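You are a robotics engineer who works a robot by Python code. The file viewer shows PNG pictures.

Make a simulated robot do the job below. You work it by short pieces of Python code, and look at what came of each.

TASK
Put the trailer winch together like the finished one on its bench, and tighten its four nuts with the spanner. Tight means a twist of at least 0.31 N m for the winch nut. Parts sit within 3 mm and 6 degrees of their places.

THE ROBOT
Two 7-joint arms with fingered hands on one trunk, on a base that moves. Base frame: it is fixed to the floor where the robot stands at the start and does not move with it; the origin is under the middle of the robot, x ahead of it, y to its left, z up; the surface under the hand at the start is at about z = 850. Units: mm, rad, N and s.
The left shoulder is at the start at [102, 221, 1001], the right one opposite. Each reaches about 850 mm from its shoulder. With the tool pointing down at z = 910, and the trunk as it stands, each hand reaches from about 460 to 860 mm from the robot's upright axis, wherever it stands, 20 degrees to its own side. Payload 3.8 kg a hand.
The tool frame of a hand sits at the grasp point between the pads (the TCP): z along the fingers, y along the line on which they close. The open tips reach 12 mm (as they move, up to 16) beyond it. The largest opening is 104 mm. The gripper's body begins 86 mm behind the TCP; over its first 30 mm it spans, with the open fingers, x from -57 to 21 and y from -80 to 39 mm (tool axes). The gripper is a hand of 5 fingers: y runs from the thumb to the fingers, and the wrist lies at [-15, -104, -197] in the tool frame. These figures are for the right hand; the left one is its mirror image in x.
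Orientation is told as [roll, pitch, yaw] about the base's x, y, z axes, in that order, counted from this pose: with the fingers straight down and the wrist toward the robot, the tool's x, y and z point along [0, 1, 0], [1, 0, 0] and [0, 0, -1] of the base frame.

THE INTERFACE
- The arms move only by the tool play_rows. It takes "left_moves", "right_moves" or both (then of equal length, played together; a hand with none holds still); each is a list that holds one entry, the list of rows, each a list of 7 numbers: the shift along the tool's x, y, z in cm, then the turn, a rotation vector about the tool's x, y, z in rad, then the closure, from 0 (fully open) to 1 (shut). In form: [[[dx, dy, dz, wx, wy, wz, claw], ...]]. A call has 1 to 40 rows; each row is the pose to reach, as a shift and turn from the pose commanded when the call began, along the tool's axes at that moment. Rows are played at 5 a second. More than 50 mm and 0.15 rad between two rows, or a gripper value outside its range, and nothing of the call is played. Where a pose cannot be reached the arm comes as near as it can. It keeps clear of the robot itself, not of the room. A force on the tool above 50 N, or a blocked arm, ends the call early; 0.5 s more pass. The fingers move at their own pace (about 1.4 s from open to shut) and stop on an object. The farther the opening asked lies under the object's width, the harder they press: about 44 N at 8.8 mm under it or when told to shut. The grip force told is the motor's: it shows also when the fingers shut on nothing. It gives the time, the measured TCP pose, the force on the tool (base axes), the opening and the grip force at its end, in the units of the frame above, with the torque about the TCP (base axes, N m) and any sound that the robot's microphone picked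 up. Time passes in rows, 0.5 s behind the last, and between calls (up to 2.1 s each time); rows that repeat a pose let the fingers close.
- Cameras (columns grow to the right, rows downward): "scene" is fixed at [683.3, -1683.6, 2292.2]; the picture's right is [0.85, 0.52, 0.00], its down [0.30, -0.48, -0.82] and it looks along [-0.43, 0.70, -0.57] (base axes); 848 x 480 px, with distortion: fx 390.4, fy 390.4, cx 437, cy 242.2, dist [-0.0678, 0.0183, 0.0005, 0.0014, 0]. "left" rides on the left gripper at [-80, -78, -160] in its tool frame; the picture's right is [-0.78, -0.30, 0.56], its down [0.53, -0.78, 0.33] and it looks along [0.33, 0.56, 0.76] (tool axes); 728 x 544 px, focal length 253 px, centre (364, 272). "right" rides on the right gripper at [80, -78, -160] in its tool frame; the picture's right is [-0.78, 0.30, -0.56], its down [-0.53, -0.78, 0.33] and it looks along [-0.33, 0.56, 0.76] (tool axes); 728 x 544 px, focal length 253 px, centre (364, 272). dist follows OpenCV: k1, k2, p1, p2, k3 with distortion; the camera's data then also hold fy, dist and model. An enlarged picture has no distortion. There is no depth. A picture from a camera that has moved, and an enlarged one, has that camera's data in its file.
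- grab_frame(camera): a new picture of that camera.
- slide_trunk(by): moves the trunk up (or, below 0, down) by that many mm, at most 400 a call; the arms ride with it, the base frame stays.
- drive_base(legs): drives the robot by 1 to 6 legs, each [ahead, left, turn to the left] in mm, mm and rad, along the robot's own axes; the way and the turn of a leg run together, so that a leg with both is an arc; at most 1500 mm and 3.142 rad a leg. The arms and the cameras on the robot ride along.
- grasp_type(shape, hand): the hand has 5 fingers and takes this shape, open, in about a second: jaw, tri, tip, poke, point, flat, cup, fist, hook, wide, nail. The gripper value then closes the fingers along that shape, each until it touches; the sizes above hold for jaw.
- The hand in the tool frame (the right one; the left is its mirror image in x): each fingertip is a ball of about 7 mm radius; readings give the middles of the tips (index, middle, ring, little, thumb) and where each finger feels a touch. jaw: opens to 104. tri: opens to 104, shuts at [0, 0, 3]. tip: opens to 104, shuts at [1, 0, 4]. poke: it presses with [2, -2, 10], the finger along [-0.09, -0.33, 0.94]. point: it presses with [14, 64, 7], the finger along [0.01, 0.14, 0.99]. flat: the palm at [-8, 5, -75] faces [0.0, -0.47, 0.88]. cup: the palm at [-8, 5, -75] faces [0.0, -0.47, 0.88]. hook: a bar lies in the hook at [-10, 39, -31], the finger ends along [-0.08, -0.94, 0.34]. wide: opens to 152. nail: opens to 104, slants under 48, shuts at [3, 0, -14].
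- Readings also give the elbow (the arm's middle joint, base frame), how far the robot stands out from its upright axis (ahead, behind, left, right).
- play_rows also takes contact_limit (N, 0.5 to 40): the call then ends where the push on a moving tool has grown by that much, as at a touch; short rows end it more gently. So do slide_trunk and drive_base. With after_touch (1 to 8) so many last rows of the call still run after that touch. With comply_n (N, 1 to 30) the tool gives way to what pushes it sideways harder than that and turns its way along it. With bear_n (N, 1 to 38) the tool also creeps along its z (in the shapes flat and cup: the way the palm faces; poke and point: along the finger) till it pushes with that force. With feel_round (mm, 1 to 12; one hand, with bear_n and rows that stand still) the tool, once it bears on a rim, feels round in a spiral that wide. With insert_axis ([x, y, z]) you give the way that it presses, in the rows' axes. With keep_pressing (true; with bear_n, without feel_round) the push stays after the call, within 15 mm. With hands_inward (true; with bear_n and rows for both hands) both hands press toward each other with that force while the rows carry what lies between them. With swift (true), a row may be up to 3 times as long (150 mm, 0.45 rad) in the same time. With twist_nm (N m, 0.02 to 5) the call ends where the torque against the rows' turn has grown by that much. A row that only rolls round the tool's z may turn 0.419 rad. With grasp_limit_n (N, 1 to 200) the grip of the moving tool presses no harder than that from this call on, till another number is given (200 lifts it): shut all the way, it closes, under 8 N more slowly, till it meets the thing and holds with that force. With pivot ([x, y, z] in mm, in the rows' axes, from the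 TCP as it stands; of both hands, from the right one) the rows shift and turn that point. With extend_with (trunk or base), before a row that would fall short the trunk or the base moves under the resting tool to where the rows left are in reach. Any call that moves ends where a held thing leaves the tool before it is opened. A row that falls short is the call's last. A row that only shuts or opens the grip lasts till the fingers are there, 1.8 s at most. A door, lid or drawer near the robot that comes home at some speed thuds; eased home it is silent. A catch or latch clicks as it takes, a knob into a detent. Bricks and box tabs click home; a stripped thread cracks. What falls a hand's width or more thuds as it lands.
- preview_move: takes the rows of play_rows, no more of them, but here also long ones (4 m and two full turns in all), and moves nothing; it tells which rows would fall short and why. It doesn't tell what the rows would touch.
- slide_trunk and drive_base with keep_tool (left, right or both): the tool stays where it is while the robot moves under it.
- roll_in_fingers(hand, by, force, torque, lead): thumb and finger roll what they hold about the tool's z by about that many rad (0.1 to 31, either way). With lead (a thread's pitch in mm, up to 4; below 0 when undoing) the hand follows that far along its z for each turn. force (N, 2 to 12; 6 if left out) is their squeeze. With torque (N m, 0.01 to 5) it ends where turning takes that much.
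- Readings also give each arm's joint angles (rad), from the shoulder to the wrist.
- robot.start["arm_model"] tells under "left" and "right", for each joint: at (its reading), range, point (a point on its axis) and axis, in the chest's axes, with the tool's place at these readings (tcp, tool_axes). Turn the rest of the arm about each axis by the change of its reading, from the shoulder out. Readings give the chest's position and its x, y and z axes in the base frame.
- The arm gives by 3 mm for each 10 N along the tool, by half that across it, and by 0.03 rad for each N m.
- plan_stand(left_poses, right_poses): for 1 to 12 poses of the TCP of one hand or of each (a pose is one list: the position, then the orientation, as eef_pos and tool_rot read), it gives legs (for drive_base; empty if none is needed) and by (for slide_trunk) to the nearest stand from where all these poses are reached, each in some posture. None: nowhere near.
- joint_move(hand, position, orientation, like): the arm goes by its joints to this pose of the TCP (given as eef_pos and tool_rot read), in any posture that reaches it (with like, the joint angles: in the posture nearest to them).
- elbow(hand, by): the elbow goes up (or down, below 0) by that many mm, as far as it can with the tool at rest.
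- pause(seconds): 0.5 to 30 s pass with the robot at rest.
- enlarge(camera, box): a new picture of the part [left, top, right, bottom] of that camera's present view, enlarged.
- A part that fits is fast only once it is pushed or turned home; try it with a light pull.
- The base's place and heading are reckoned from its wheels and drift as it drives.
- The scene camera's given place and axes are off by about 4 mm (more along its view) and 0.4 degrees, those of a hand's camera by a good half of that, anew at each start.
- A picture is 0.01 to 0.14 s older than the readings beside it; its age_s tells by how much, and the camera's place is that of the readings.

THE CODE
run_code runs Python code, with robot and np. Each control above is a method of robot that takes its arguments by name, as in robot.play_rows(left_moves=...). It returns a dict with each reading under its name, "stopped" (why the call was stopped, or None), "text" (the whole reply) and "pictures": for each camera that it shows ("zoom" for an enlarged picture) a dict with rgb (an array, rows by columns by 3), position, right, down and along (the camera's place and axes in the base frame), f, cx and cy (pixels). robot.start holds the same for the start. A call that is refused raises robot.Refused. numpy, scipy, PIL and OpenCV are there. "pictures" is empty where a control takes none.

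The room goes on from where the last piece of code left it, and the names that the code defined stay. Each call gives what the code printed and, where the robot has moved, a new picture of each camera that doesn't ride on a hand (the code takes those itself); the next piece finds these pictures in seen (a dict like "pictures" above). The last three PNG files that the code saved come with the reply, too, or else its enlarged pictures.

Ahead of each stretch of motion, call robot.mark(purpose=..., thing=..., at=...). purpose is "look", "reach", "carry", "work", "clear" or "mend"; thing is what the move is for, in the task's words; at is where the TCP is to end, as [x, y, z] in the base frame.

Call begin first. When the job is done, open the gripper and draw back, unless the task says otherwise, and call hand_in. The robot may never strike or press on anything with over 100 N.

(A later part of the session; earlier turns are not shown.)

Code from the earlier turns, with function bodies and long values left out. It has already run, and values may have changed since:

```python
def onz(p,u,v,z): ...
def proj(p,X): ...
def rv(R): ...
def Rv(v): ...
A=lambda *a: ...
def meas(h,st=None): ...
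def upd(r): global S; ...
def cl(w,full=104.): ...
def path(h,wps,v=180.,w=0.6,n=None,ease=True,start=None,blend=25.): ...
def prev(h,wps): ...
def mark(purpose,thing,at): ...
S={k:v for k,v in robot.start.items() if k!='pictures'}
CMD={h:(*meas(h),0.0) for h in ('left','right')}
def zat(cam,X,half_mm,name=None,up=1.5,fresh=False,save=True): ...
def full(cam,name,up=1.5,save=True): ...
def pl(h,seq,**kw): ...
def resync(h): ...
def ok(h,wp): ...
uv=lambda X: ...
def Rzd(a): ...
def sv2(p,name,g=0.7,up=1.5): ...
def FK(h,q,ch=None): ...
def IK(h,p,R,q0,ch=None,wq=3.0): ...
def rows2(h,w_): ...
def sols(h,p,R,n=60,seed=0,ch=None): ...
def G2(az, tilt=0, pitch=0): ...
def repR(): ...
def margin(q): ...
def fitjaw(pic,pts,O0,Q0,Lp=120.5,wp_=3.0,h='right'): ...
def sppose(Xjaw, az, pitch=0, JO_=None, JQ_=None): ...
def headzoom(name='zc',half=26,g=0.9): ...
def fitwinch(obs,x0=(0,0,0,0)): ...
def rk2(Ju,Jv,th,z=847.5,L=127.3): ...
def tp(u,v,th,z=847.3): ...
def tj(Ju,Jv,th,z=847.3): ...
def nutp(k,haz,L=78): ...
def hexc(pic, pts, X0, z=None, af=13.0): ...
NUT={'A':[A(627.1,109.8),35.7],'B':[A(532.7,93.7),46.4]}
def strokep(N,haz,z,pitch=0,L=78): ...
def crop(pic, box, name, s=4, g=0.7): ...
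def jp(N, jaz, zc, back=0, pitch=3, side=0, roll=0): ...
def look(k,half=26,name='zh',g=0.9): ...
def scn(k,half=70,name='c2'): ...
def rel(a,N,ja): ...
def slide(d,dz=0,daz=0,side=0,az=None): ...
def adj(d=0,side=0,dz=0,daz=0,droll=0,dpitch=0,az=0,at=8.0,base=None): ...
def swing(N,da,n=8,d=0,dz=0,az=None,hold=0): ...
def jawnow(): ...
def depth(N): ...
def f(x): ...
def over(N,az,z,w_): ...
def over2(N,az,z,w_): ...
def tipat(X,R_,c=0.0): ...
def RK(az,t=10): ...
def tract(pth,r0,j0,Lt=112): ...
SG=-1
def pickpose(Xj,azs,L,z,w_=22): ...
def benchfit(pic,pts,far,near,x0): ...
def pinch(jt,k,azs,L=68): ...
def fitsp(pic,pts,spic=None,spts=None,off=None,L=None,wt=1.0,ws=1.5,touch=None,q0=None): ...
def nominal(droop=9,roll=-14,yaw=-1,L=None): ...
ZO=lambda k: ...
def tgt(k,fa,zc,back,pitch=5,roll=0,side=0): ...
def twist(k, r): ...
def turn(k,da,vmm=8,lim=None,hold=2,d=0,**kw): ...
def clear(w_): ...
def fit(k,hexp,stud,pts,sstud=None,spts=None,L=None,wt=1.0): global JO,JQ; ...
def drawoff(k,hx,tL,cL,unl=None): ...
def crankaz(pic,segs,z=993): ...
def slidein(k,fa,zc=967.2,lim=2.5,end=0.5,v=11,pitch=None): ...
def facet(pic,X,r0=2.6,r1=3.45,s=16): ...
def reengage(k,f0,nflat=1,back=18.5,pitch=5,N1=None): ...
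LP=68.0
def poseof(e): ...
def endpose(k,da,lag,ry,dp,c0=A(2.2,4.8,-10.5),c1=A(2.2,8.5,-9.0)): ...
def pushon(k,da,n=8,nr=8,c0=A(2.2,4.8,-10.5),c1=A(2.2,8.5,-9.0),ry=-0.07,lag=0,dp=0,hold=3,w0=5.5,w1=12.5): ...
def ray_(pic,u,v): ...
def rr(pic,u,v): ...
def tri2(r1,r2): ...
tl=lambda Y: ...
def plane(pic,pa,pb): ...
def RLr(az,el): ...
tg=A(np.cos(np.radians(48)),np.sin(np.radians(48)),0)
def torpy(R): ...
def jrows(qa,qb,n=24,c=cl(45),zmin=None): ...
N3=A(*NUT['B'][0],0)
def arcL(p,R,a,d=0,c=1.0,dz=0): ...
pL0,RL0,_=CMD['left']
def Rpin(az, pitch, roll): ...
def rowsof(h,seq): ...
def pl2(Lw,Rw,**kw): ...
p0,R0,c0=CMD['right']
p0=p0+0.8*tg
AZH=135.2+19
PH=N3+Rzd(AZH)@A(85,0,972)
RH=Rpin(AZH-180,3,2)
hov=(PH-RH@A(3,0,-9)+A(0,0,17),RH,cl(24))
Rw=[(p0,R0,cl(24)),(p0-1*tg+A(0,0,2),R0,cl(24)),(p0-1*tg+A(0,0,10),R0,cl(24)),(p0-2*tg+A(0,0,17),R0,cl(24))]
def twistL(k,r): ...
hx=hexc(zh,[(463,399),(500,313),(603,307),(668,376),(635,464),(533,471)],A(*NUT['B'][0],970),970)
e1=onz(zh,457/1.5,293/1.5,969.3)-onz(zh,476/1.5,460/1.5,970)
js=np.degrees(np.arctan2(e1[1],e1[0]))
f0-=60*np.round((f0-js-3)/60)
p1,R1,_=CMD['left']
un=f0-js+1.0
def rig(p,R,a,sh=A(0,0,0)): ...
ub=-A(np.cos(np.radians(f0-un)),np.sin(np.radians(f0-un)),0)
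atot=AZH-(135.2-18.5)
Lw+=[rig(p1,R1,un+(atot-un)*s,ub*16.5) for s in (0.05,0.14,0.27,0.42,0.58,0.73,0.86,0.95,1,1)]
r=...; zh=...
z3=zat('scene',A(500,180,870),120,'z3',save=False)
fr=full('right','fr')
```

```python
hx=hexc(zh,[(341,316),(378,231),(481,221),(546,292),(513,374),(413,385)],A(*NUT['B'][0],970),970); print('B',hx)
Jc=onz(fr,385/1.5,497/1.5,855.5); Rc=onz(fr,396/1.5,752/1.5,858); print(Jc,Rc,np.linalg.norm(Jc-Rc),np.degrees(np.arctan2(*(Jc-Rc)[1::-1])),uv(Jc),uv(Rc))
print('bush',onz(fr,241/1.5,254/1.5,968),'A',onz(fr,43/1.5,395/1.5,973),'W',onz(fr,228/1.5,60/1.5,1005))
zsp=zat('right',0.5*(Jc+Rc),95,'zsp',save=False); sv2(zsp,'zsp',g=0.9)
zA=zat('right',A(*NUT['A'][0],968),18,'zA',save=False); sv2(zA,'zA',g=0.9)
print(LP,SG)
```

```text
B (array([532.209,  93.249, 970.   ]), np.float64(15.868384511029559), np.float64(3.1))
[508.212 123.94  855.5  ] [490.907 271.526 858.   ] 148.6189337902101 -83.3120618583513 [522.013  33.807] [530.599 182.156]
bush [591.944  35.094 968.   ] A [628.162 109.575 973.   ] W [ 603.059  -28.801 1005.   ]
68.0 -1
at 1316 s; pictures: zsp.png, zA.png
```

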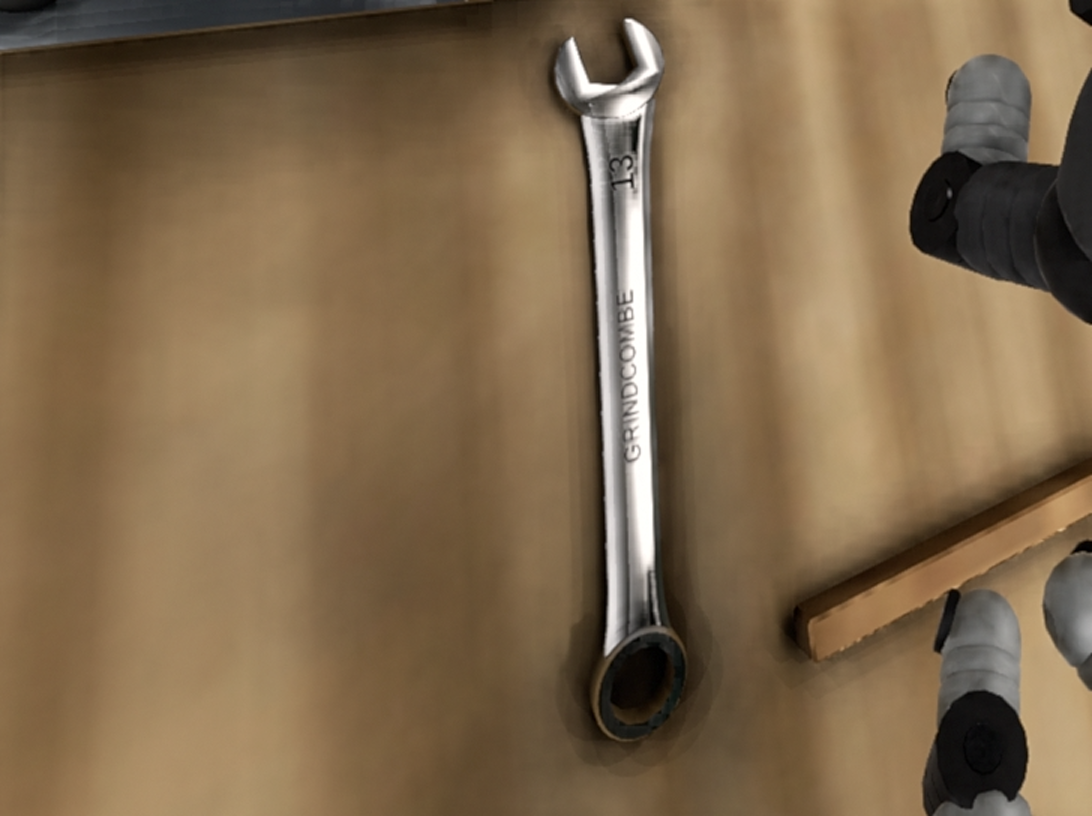

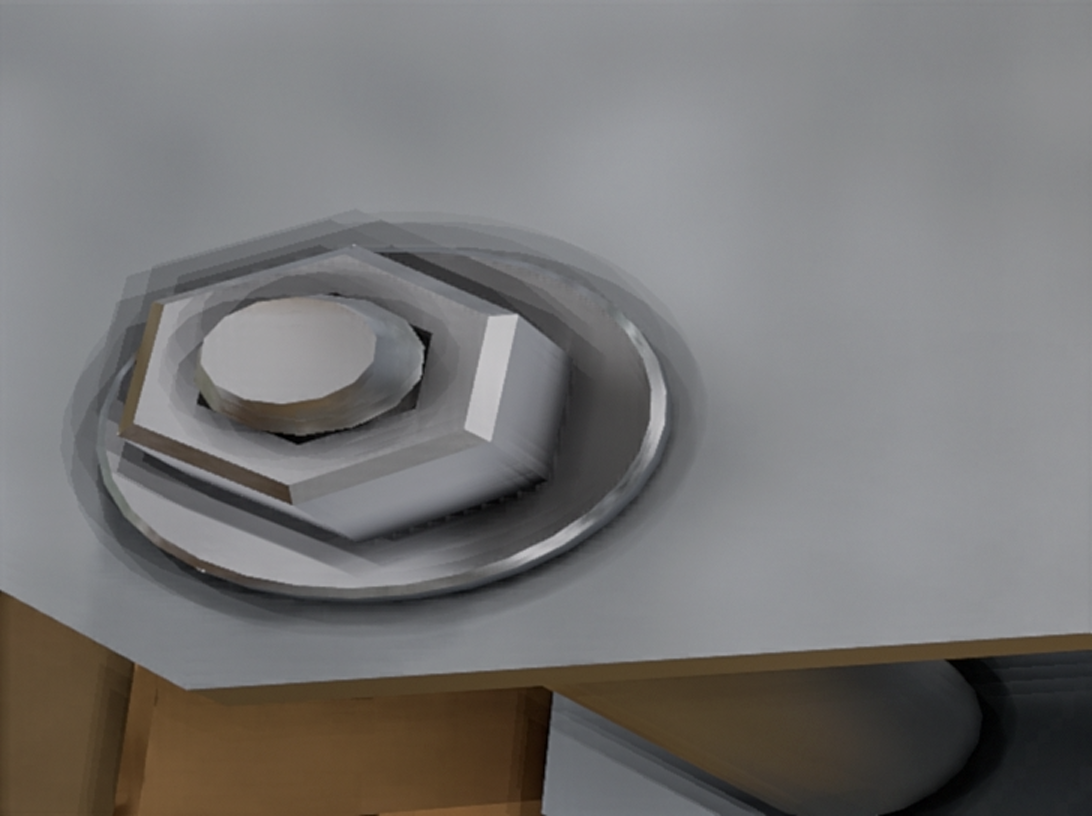

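```python
SG=1; JO,JQ=nominal(12,-13.5,0.5,67.3)
pk=pickpose(Jc,-83.3,68,843.7); print(pk[0])
qR=A(*S['right_joint angles']); print(qR)
so=sols('right',pk[0],pk[1],n=200)
fam_={}
for q in so:
    key=(int(np.sign(q[5])),int(np.sign(q[6])),int(np.sign(q[4])),int(np.sign(q[2])))
    fam_.setdefault(key,[]).append(q)
for k_,v_ in fam_.items():
    b=max(v_,key=margin); print(k_,len(v_),b.round(2),round(margin(b),2),'elbow',FK('right',b)[2][3].round())
print(prev('right',[(pk[0]+A(0,0,60),pk[1],0.8)]).split('\n')[0])
print(robot.plan_stand(right_poses=[[*pk[0].tolist(),*torpy(pk[1]).tolist()]]))
```

```text
[498.252 195.869 843.7  ]
[ 0.578  1.164 -0.906  1.868  1.033 -2.002  3.011]
(1, -1, 1, 1) 30 [ 1.27 -0.07  2.24  0.8   1.02  1.47 -0.35] 0.33 elbow [ 349.  282. 1245.]
(1, 1, -1, -1) 46 [ 1.17  0.65 -1.96  0.8  -1.11  1.5   0.31] 0.5 elbow [ 360.  121. 1241.]
(-1, 1, -1, 1) 42 [ 1.14 -0.15  1.9   0.8  -1.79 -1.59  2.74] 0.26 elbow [ 332.  293. 1219.]
(-1, -1, 1, -1) 38 [ 0.89  0.66 -1.29  0.8   1.52 -1.7  -2.8 ] 0.21 elbow [ 335.  109. 1200.]
right hand would fall short: row 1 (row 1: joint 6, 7 at its end (1 is at the shoulder); short by 107.0 mm and 0.977 rad; another posture of the arm reaches the last pose; with extend_with the robot looks for a place from which the rows are in reach)
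{'stopped': None, 'text': 'legs: []\nby: -200.0', 'legs': [], 'by': -200.0, 'pictures': {}}
at 1316 s; pictures: scene
```

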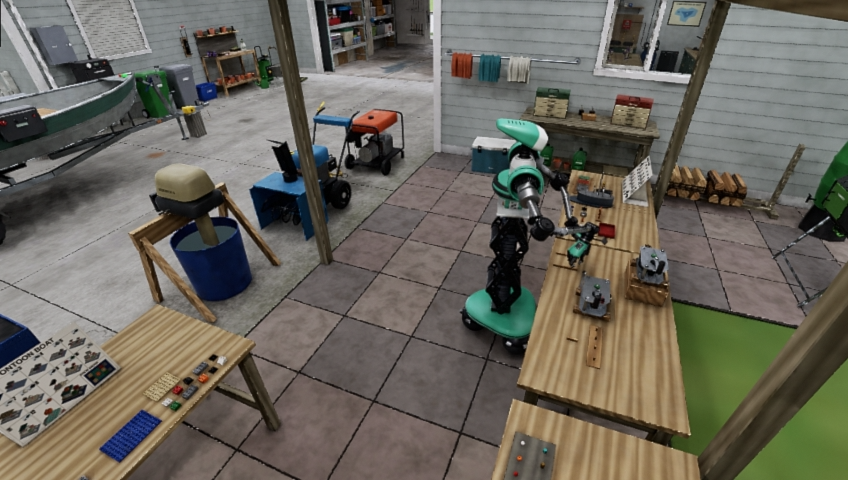

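```python
o=A(16.5,-8)
for nm,(u_,v_),zz in (('strip end',(595,277),850),('strip near',(380,236),850),('ped near bottom',(1022,525),850),('ped far top',(1060,182),950),('ped near top',(1063,403),950),('runner end',(583,490),850),('runner top far',(590,420),875)):
    print(nm,np.round(uv(onz(z3,(u_-o[0])/1.5,(v_-o[1])/1.5,zz))))
print('strip end (hand)',np.round(uv(onz(fr,468/1.5,741/1.5,850))),np.round(uv(onz(fr,462/1.5,722/1.5,860))),'runner',np.round(uv(onz(fr,415/1.5,447/1.5,850))))
IT=A(-0.1,37.1,-4.8); print(IT)
def ee(a): return A(np.cos(np.radians(a)),np.sin(np.radians(a)),0)
def pushp(th,psi,gap=0,z=858.6,roll=12,rad=100):
    tip=A(Rc[0],Rc[1],z)+rad*ee(th)+(12.7+gap)*ee(th-90); R1=Rpin(psi,0,roll); return (tip-R1@IT,R1,cl(60))
for th in (-83,-60,-35,-10,15):
    out=[]
    for psi in (-30,-20,-10,0,10,20):
        w_=pushp(th,psi); q,e1,e2=IK('right',w_[0],w_[1],qR); out.append('%d:%s'%(psi,'ok %.1f/%.1f'%(q[5],q[3]) if e1<0.3 else '%.0f'%e1))
    print(th,np.round(uv(pushp(th,0)[0])),out)
for azs in (0,10,20,30):
    Jn=Rc+149*ee(azs); w_=pickpose(Jn,azs,68,843.7); q,e1,e2=IK('right',w_[0],w_[1],qR); print(azs,w_[0].round(),q.round(2),round(e1,1))
```

```text
strip end [490. 188.]
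strip near [349. 180.]
ped near bottom [757.  32.]
ped far top [755. 264.]
ped near top [754.  29.]
runner end [502. -34.]
runner top far [498.   4.]
strip end (hand) [486. 199.] [491. 183.] runner [496.  -1.]
[-0.1 37.1 -4.8]
-83 [519. 120.] ['-30:ok -1.7/1.4', '-20:ok -1.7/1.4', '-10:ok -1.7/1.5', '0:ok -1.6/1.6', '10:ok -1.6/1.7', '20:ok -1.5/1.7']
-60 [559. 121.] ['-30:ok -1.7/1.1', '-20:ok -1.7/1.2', '-10:ok -1.6/1.3', '0:ok -1.6/1.4', '10:ok -1.6/1.5', '20:ok -1.5/1.6']
-35 [599. 139.] ['-30:ok -1.7/0.9', '-20:ok -1.7/1.0', '-10:ok -1.6/1.1', '0:ok -1.6/1.2', '10:ok -1.6/1.3', '20:ok -1.5/1.4']
-10 [627. 173.] ['-30:0', '-20:ok -1.6/0.7', '-10:ok -1.6/0.9', '0:ok -1.6/1.0', '10:ok -1.5/1.1', '20:ok -1.5/1.2']
15 [638. 215.] ['-30:4', '-20:0', '-10:ok -1.6/0.7', '0:ok -1.6/0.9', '10:ok -1.6/1.0', '20:ok -1.5/1.1']
0 [567. 270. 844.] [ 0.88  0.44 -1.27  0.89  0.66 -1.67  2.47] 0.1
10 [566. 283. 844.] [ 0.87  0.47 -1.31  0.99  0.62 -1.64  2.39] 0.1
20 [563. 296. 844.] [ 0.87  0.5  -1.34  1.1   0.57 -1.6   2.32] 0.1
30 [558. 308. 844.] [ 0.86  0.54 -1.38  1.2   0.52 -1.56  2.24] 0.1
at 1316 s; pictures: none, as the robot has not moved
```

```python
for azs in (-60,-50,-40,-30,-20,-10):
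    Jn=Rc+149*ee(azs); w_=pickpose(Jn,azs,68,843.7); q,e1,e2=IK('right',w_[0],w_[1],qR); 
    w2=(w_[0]+A(0,0,40),w_[1]); q2,e3,_=IK('right',*w2,q); print(azs,w_[0].round(),q.round(2),round(e1,1),q2.round(2),round(e3,1))
st=pushp(-83.3,-22,gap=6)
Rw=path('right',[(A(st[0][0]-12,st[0][1]-8,935),st[1],cl(55)),(st[0]+A(0,0,14),st[1],cl(60))],v=110,w=0.5,blend=25)
print(len(Rw),st[0].round())
pLc,RLc,_=CMD['left']
Lw=path('left',[(pLc-RLc@A(0,0,70),RLc,cl(30)),(A(385,470,1075),RLr(-76,45),cl(30))],v=200,w=0.5,blend=40); print(len(Lw))
print(robot.preview_move(left_moves=[rowsof('left',Lw+[Lw[-1]]*(len(Rw)+2-len(Lw)))],right_moves=[rowsof('right',[CMD['right']]*2+Rw)])['text'])
```

```text
-60 [528. 205. 844.] [ 0.76  0.38 -0.6   0.62  0.61 -1.9   3.  ] 0.1 [ 0.76  0.42 -0.57  0.73  0.62 -2.01  3.  ] 8.1
-50 [539. 212. 844.] [ 0.87  0.42 -1.03  0.6   0.91 -1.8   2.94] 0.3 [ 0.83  0.52 -0.91  0.83  0.87 -1.95  3.  ] 0.1
-40 [548. 221. 844.] [ 0.89  0.4  -1.08  0.6   0.85 -1.78  2.83] 0.3 [ 0.88  0.51 -1.05  0.83  0.88 -1.9   2.89] 0.0
-30 [556. 232. 844.] [ 0.9   0.39 -1.13  0.65  0.8  -1.75  2.72] 0.2 [ 0.9   0.5  -1.11  0.86  0.83 -1.88  2.78] 0.0
-20 [562. 244. 844.] [ 0.89  0.4  -1.18  0.71  0.76 -1.73  2.63] 0.2 [ 0.91  0.5  -1.16  0.91  0.78 -1.85  2.67] 0.0
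-10 [566. 257. 844.] [ 0.89  0.42 -1.22  0.8   0.71 -1.7   2.55] 0.2 [ 0.91  0.51 -1.2   0.98  0.73 -1.82  2.58] 0.0
10 [498. 205. 862.]
10
every row is in reach
left fingertips at the last pose, as now bent (base frame): [[395.0, 468.0, 1072.0], [372.0, 507.0, 1103.0], [365.0, 523.0, 1096.0], [361.0, 535.0, 1093.0], [376.0, 466.0, 1073.0]]
right fingertips at the last pose, as now bent (base frame): [[491.0, 184.0, 885.0], [486.0, 201.0, 923.0], [472.0, 210.0, 932.0], [462.0, 213.0, 938.0], [505.0, 219.0, 894.0]]
at 1316 s; pictures: scene
```

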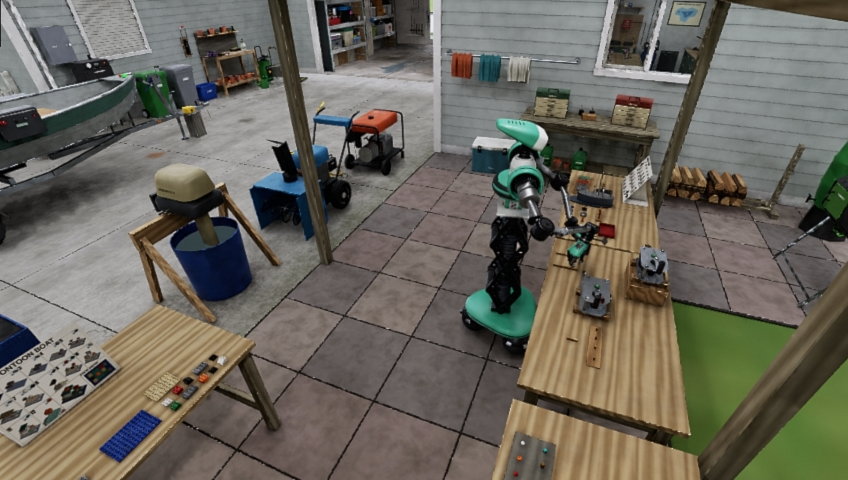

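```python
st=pushp(-83.3,-22,gap=7,z=859)
Rw=path('right',[(A(st[0][0]-14,st[0][1]-8,935),st[1],cl(55)),(st[0]+A(0,0,12),st[1],cl(60))],v=100,w=0.5,blend=25)
Rw=[CMD['right']]*2+Rw+[(st[0]+A(0,0,d),st[1],cl(60)) for d in (6,2,0)]
Lw=path('left',[(pLc-RLc@A(0,0,70),RLc,cl(30)),(A(375,500,1085),RLr(-74,46),cl(30))],v=170,w=0.5,blend=40)
mark('mend','spanner',st[0])
r=pl2(Lw,Rw)
if r:
    repR(); print(r['time'],(meas('right')[0]-CMD['right'][0]).round(1),S['right_joint angles'])
    p_,R_=meas('right')[:2]; print('tip',(p_+R_@A(*S['right_fingertips'][0])).round(1),(p_+R_@A(*S['right_fingertips'][4])).round(1))
    zsp=zat('right',p_+R_@A(10,15,0),70,'zsp',save=False); sv2(zsp,'zsp',g=0.8)
```

```text
None w 59.2 F 0.1 [[-0.2, 37.9, -4.5], [-0.4, -37.5, -5.9]] no touch False [-0.5, 0.3, 0.3] [0.02, 0.01, -0.02]
1319.9 [-1.8  0.5 -0.1] [0.574, 0.853, -0.974, 1.473, 0.867, -1.707, 2.85]
tip [480.8 169.8 858.2] [508.3 237.8 875.6]
at 1320 s; pictures: scene, zsp.png
```

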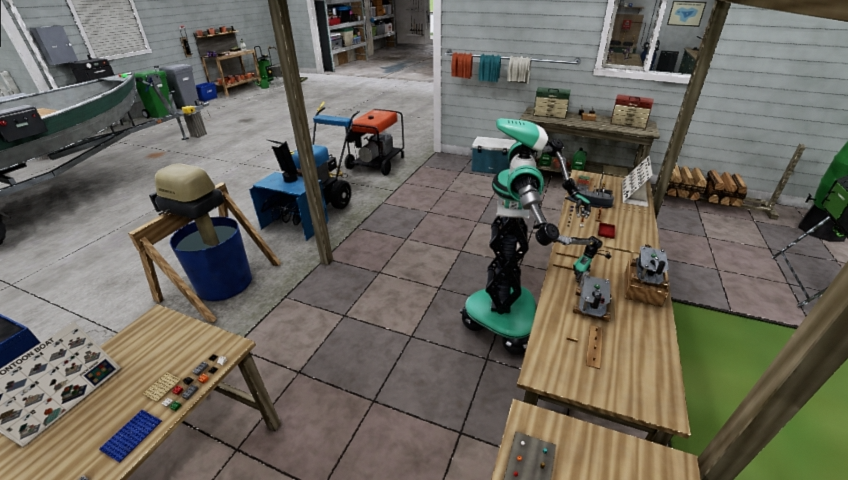

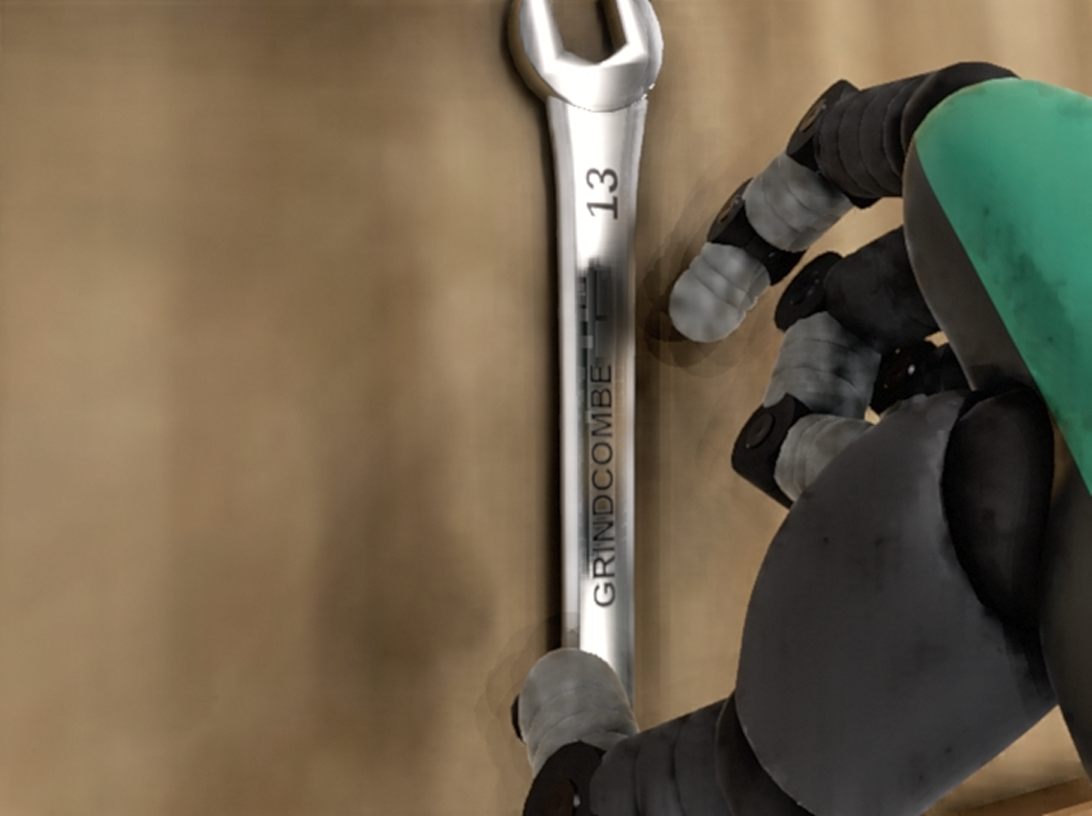

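```python
TH=-12; n=13; sw=[pushp(-83.3,-22,gap=1,z=859)]
for t in np.arange(1,n+1)/n:
    s=0.6*t+0.4*(1-np.cos(np.pi*t))/2; sw.append(pushp(-83.3+(TH+83.3)*s,-22+10*s,z=859))
hv=pickpose(Rc+149*ee(TH),TH,68,861); b=sw[-1]
for s,c_ in ((0.15,60),(0.4,52),(0.68,38),(0.9,26),(1,22)):
    sw.append((b[0]+(hv[0]-b[0])*s+A(0,0,7*np.sin(np.pi*s)),b[1]@Rv(rv(b[1].T@hv[1])*s),cl(c_)))
print([w_[0].round().astype(int).tolist() for w_ in sw[-7:]])
mark('mend','spanner',hv[0])
if ok('right',sw):
    r=pl('right',sw); repR(); print(r['time'],(meas('right')[0]-CMD['right'][0]).round(1),S['right_joint angles'],S['chest position'])
    p_,R_=meas('right')[:2]; zsp=zat('right',p_+R_@A(35,0,8),55,'zsp',save=False); sv2(zsp,'zsp',g=0.8)
```

```text
[[592, 269, 862], [594, 275, 862], [590, 272, 865], [582, 267, 868], [574, 261, 867], [568, 256, 863], [565, 254, 861]]
None w 28.9 F 0.0 [[3.9, 19.3, -14.7], [2.2, -22.9, -15.2]] no touch False [-0.7, 0.5, 0.4] [0.01, -0.02, -0.01]
1324.2 [-1.1  0.4  0.5] [0.867, 0.461, -1.148, 0.892, 0.689, -1.777, 2.566] [-25.2, 372.4, 1350.0]
at 1324 s; pictures: scene, zsp.png
```

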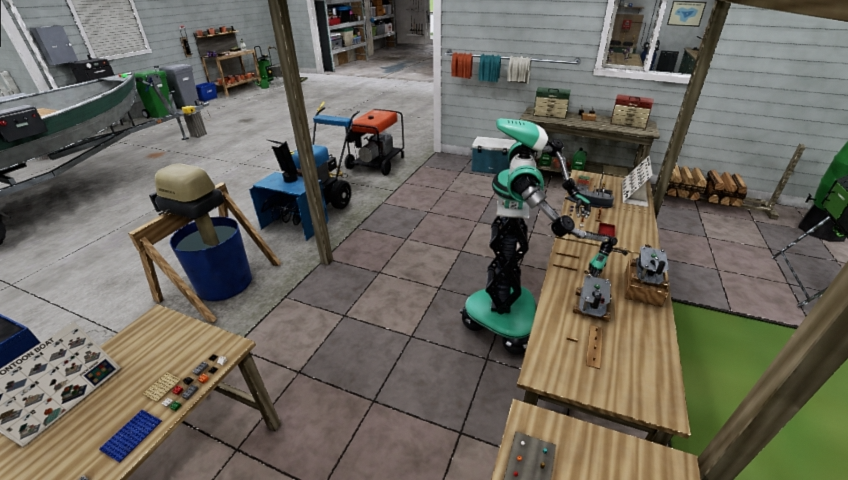

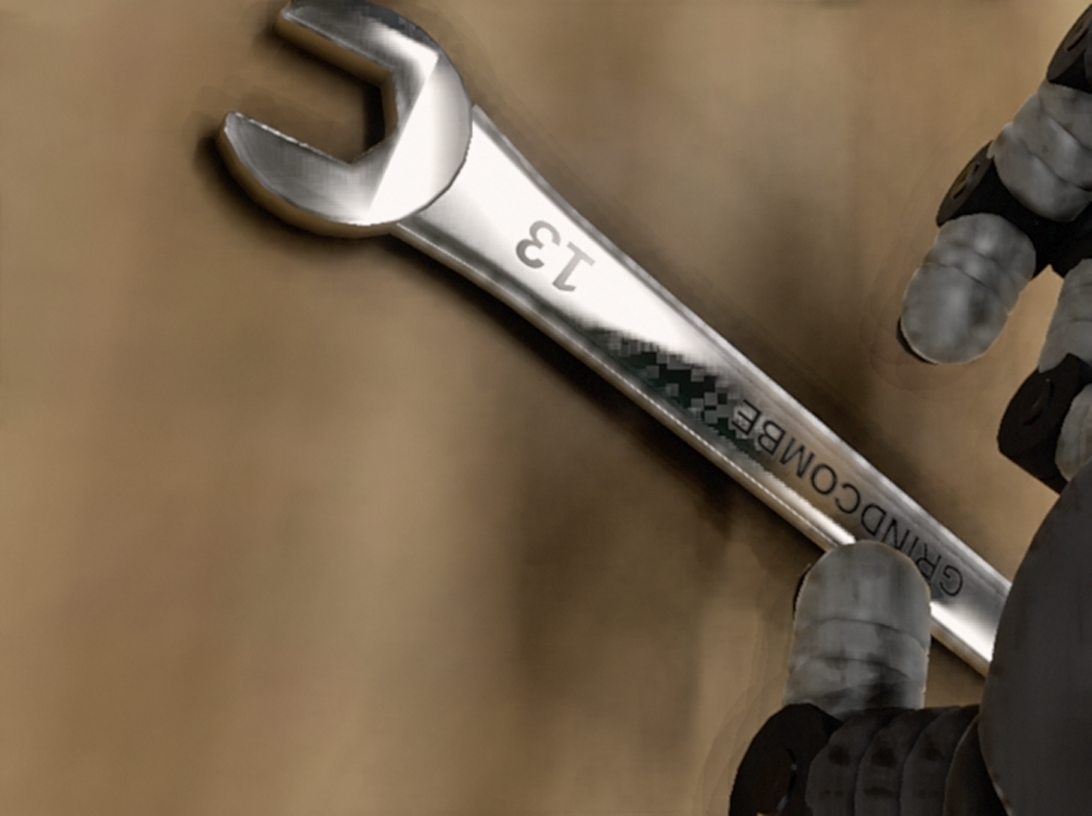

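```python
Jn=Rc+149*ee(TH)
jt,kk,azs,Oj,jaz=benchfit(zsp,dict(tL=(234,114),cL=(349,165),cR=(392,72),tR=(283,9)),[(660,285),(800,404),(1005,578)],[(580,365),(700,455),(825,551)],[Jn[0],Jn[1],TH+15])
print(Jn)
crop(zsp,(560,240,1060,700),'c1',s=2,g=0.8)
```

```text
jaw [638.1 229.6  -4.5] [-0.9 -4.   1.2 -1.6  0.2 -0.7 -0.6  6.5] in tool [77.5  9.4  5.1] mid line [0.143 0.16 ] at jaw 11.2 shank az -19.9
[636.65  240.548 858.   ]
at 1324 s; pictures: c1.png
```

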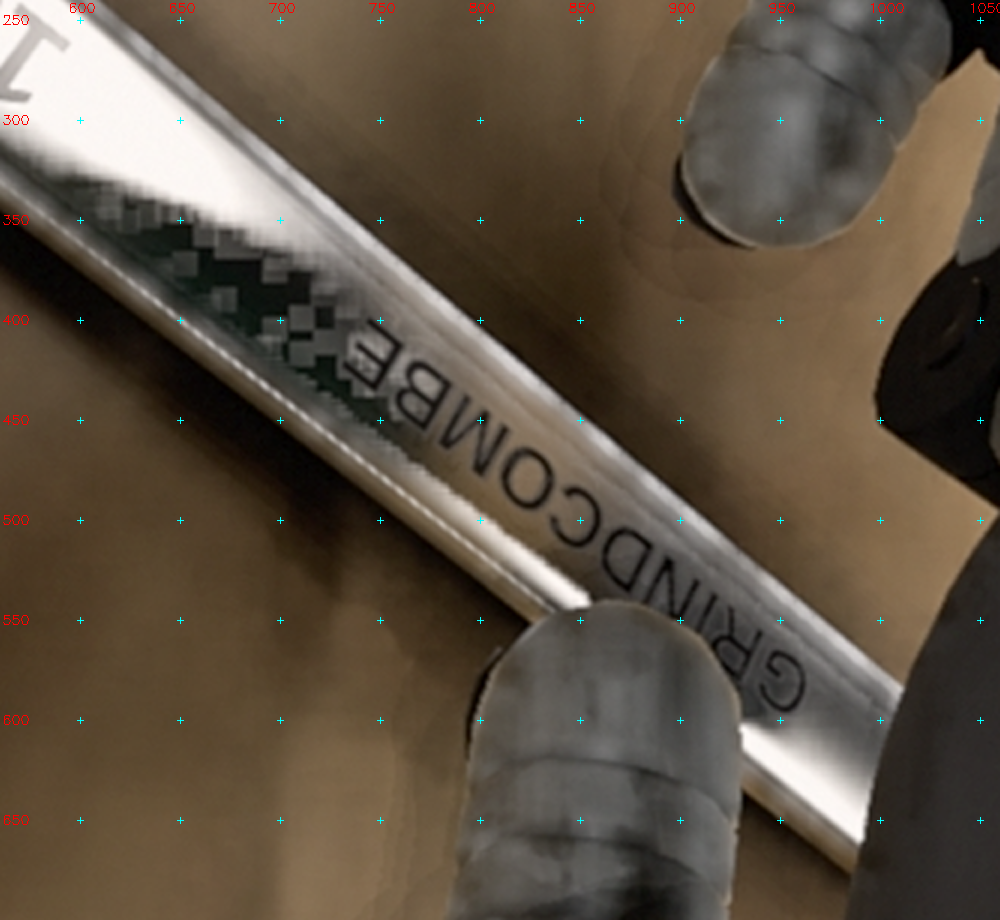

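```python
hA=hexc(zA,[(118,434),(154,302),(355,243),(518,313),(490,442),(292,504)],A(*NUT['A'][0],970),970); print('A',hA)
p0,R0,c0=CMD['right']; x=jt[0]-68; Rs=G2(azs,90); T=p0+R0@A(x,np.polyval(kk,x),0)-Rs@A(4.6,-1.3,0); T[2]=840
print(T,prev('right',[(T,Rs,0.8)]).split('\n')[0])
okp=pinch(jt,kk,azs); print(okp,S['time'],S['right_joint angles'])
p_,R_=meas('right')[:2]; zsp=zat('right',p_+R_@A(30,0,-8),55,'zsp',save=False); sv2(zsp,'zsp',g=0.8)
```

```text
A (array([626.879, 109.345, 970.   ]), np.float64(35.931415150409265), np.float64(1.6))
[569.488 251.074 840.   ] every row is in reach
[568.6 251.  843.3]
[567.3 252.3 844.7]
None w 10.3 F 5.3 [[3.7, 10.0, -13.6], [3.0, -14.0, -16.6]] [[3.9, 4.4, -12.2], None, None, None, [2.2, -7.5, -12.1]] False [-0.3, 0.5, 1.3] [0.01, -0.02, -0.03]
True 1327.2 [0.897, 0.34, -1.117, 0.63, 0.688, -1.721, 2.594]
at 1327 s; pictures: scene, zsp.png
```

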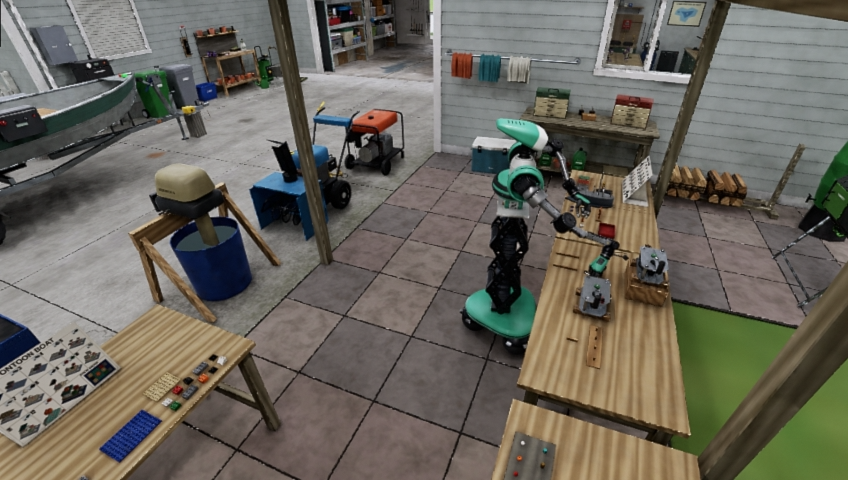

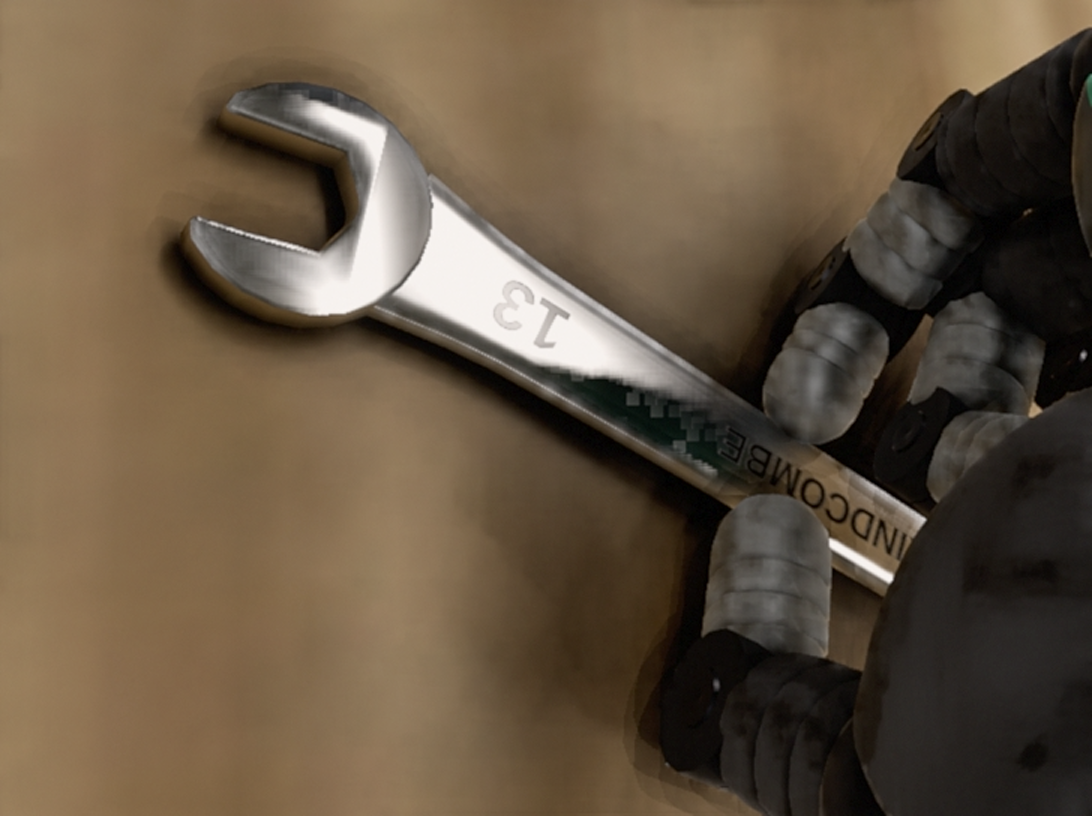

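```python
NUT['A']=[hA[0][:2],hA[1]]; faA=hA[1]+30
SG=1; JO,JQ=nominal(12,-13.5,0.5,67.3)
pre=jp(NUT['A'][0],faA,973,back=21.5,pitch=8); print(pre[0],faA)
p0,R0,_=CMD['right']; print(p0)
lift=[(p0+A(0,0,d),R0,1.0) for d in (7,15,23,32)]
def Rmix(t): return R0@Rv(rv(R0.T@pre[1])*t)
ps=lift+path('right',[(A(570,232,955),Rmix(0.28),1.0),(A(570,160,992),Rmix(0.58),1.0),(A(570,75,992),Rmix(0.9),1.0),pre],v=125,w=0.55,blend=30,start=lift[-1])
print(len(ps),prev('right',ps).split('\n')[0])
for w_ in ps:
    J_=w_[0]+w_[1]@JO; Q_=w_[1]@JQ; Rg=J_+Q_@A(-144.9,-38.8,-2.75); print(w_[0].round().astype(int),'jaw',np.round(uv(J_)).astype(int),int(J_[2]),'ring',np.round(uv(Rg)).astype(int),int(Rg[2]))
eng=jp(NUT['A'][0],faA,967.2,back=0,pitch=8)
tst=[pre,eng]+[jp(NUT['A'][0],faA-a,967.2,back=0,pitch=8,roll=-7) for a in range(10,81,10)]
print(prev('right',[ps[5],ps[8],ps[11],ps[14]]+tst).split('\n')[0])
```

```text
[573.788  34.691 972.854] 65.93141515040926
[567.95 251.5  843.  ]
19 every row is in reach
[568 252 850] jaw [666 116] 847 ring [522 115] 888
[568 252 858] jaw [666 116] 855 ring [522 115] 896
[568 252 866] jaw [666 116] 863 ring [522 115] 904
[568 252 875] jaw [666 116] 872 ring [522 115] 913
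[568 250 880] jaw [666 116] 876 ring [522 112] 918
[568 247 893] jaw [668 116] 890 ring [524 104] 931
[569 242 915] jaw [670 117] 911 ring [528  91] 951
[570 235 937] jaw [671 117] 934 ring [532  76] 972
[570 222 955] jaw [670 112] 952 ring [536  56] 989
[570 205 969] jaw [668 102] 966 ring [540  32] 1001
[570 184 979] jaw [664  89] 977 ring [544   6] 1010
[570 163 987] jaw [659  75] 985 ring [548 -21] 1016
[570 141 991] jaw [654  61] 990 ring [553 -47] 1018
[570 118 992] jaw [647  45] 991 ring [558 -73] 1017
[570  95 991] jaw [640  29] 992 ring [563 -98] 1015
[571  72 987] jaw [633  12] 989 ring [ 568 -122] 1009
[572  51 981] jaw [628  -5] 983 ring [ 573 -143] 1001
[573  39 975] jaw [625 -15] 977 ring [ 575 -155] 995
[574  35 973] jaw [625 -19] 975 ring [ 576 -160] 993
every row is in reach
at 1327 s; pictures: scene
```

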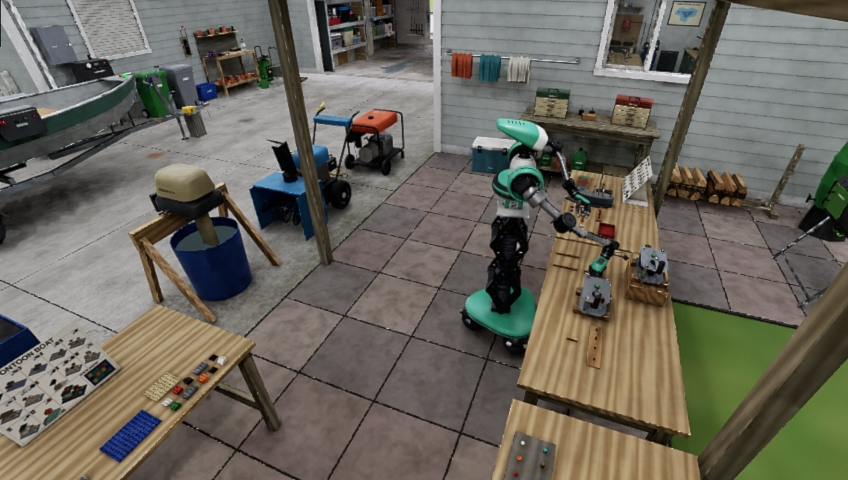

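```python
pre=jp(NUT['A'][0],faA,975,back=23,pitch=8); mid=jp(NUT['A'][0],faA-3,990,back=24,pitch=8)
ps=lift+path('right',[(A(569,232,955),Rmix(0.28),1.0),(A(568,160,993),Rmix(0.58),1.0),mid,pre],v=125,w=0.55,blend=14,start=lift[-1])
for w_ in ps[-7:]:
    J_=w_[0]+w_[1]@JO; print(w_[0].round().astype(int),'jaw',np.round(uv(J_)).astype(int),int(J_[2]))
mark('carry','spanner',pre[0])
if ok('right',ps):
    r=pl('right',ps); repR(); print(r['time'])
    zh=look('A',26); zc3=scn('A')
```

```text
[568 136 992] jaw [651  56] 991
[568 111 992] jaw [645  38] 991
[568  87 991] jaw [638  20] 991
[569  62 991] jaw [631   1] 992
[569  41 988] jaw [624 -15] 990
[572  34 979] jaw [623 -20] 982
[573  33 975] jaw [624 -20] 977
None w 5.9 F 6.2 [[2.8, 10.0, -12.4], [1.7, -13.2, -15.1]] [[2.5, 5.5, -8.7], None, None, None, [-0.1, -8.1, -8.4]] False [-0.2, 0.0, -0.5] [0.02, 0.01, 0.0]
1331.4
{'tL': (562, 477), 'cL': (757, 516), 'cR': (800, 348), 'tR': (612, 303), 'cRb': (800, 364), 'tRb': (616, 321)}
stud pred [715.1 374.6] crop origin 635 329
at 1331 s; pictures: scene, zh.png, c2.png
```

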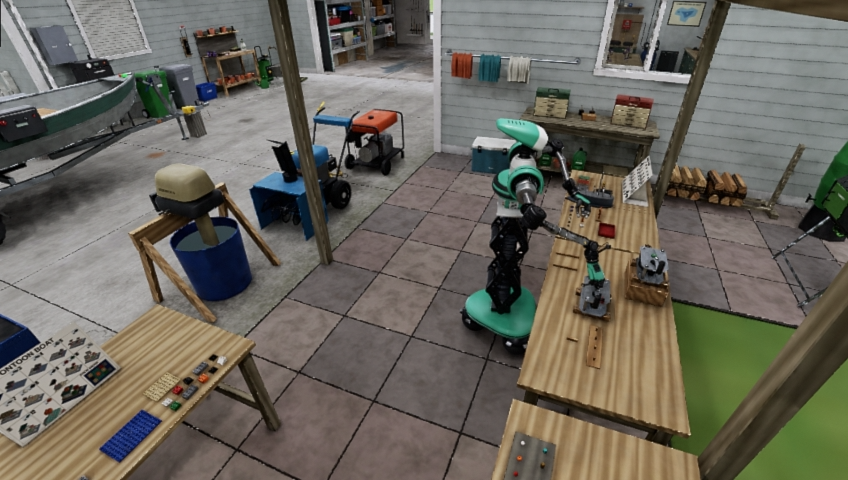

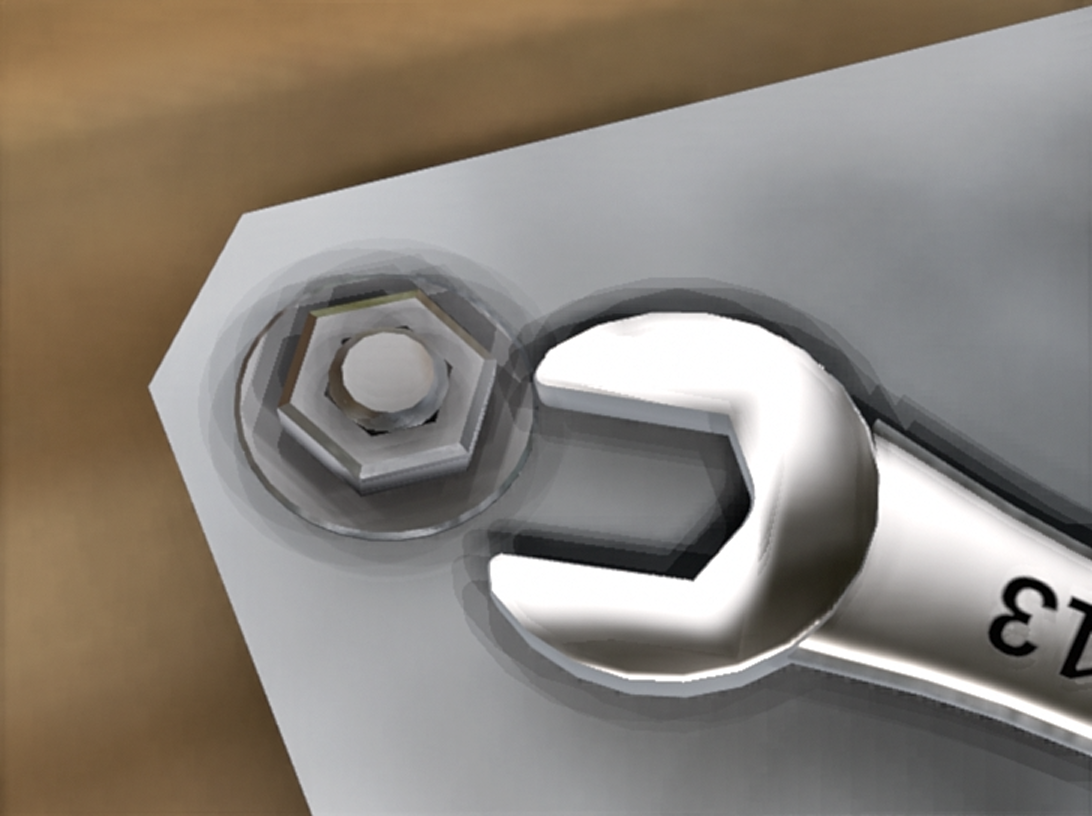

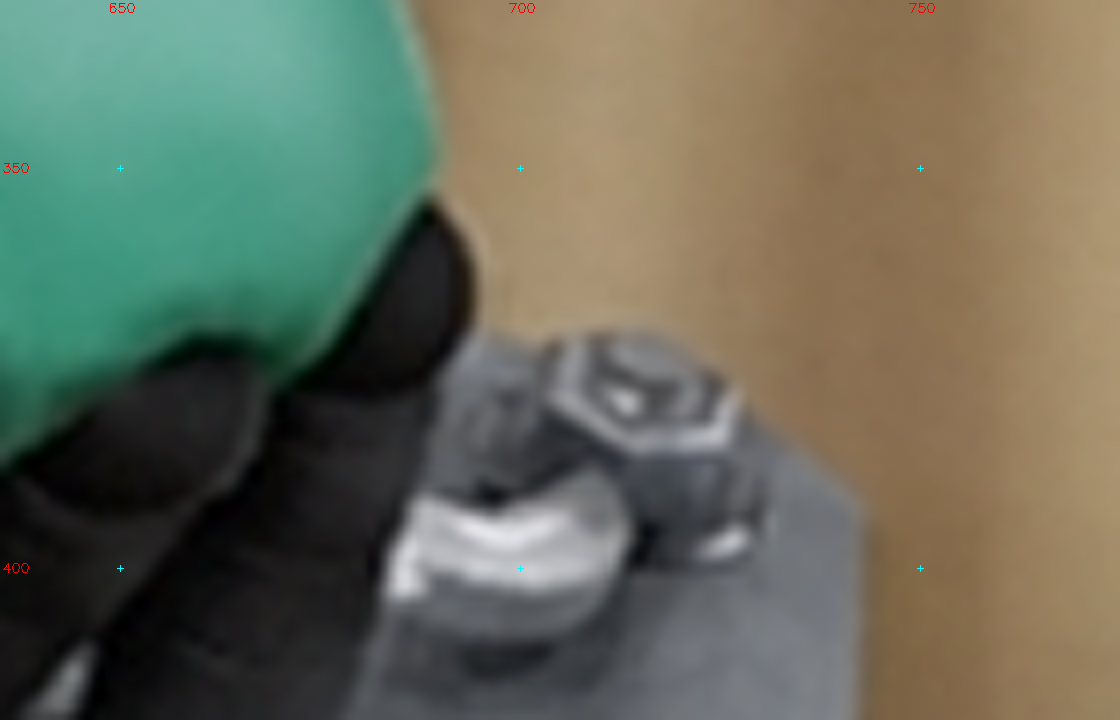

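```python
crop(zh,(260,270,580,510),'c1',s=4,g=0.9); crop(zh,(470,330,790,610),'c3',s=3.5 if False else 3,g=0.9)
fa=fit('A',[(278,409),(311,310),(419,291),(498,361),(470,457),(361,478)],(387,373),
 dict(tL=(497,555),cL=(695,580),cR=(731,417),cRb=(729,434),tR=(537,384),tRb=(539,404)))
J1,Q1=JO.copy(),JQ.copy()
fa=fit('A',[(278,409),(311,310),(419,291),(498,361),(470,457),(361,478)],(387,373),
 dict(tL=(497,555),cL=(695,580),cR=(731,417),cRb=(729,434),tR=(537,384),tRb=(539,404)),(716.3,374.6),dict(tR=(709.4,387.8),cR=(696.9,392.1)))
print(S['right_wrist_force'])
```

```text
res [ 0.1  0.3  1.2  0.2 -1.2 -1.3 -0.4  0.4 -0.2 -0.3  0.8  0.5  0.   0.  -1.4 -2.1  0.5] off [0. 0.]
jaw in tool [72.1 -8.   7.1] droop 14.3 yaw -3.5 roll -5.8
world jaw [615.7  94.3 972.8] jaw az 70.1  jaw pitch(down) 7.5  jaw roll(left up) 7.6
nut [627.  110.9 970. ] visible edges 35.5 felt 65.5 res 2.4 stud [627.1 111.1 973. ]
tL [-10.3  11.  972.4] tLb [-10.9  11.6 968. ] tR [ -9.5  -2.6 970.6] tRb [-10.1  -2.1 966.2] cL [-24.1   9.8 974.2] cR [-23.2  -3.6 972.4] 
res [-0.   0.3  0.8  0.1 -1.4 -1.4 -0.2  0.2 -0.2 -0.2  1.1  0.4 -0.7 -1.9 -0.4  1.8  0.5  0.  -1.5 -2.2  0.1] off [17.9 -6.9]
jaw in tool [72.1 -7.8  7.4] droop 14.8 yaw -3.4 roll -6.3
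world jaw [615.8  94.3 972.5] jaw az 70.0  jaw pitch(down) 8.1  jaw roll(left up) 7.2
nut [627.  110.9 970. ] visible edges 35.5 felt 65.5 res 2.4 stud [627.1 111.1 973. ]
tL [-10.3  10.9 971.9] tLb [-11.   11.5 967.6] tR [ -9.5  -2.7 970.2] tRb [-10.1  -2.2 965.9] cL [-24.    9.7 973.9] cR [-23.2  -3.7 972.1] 
[-0.2, 0.0, -0.5]
at 1331 s; pictures: c1.png, c3.png
```

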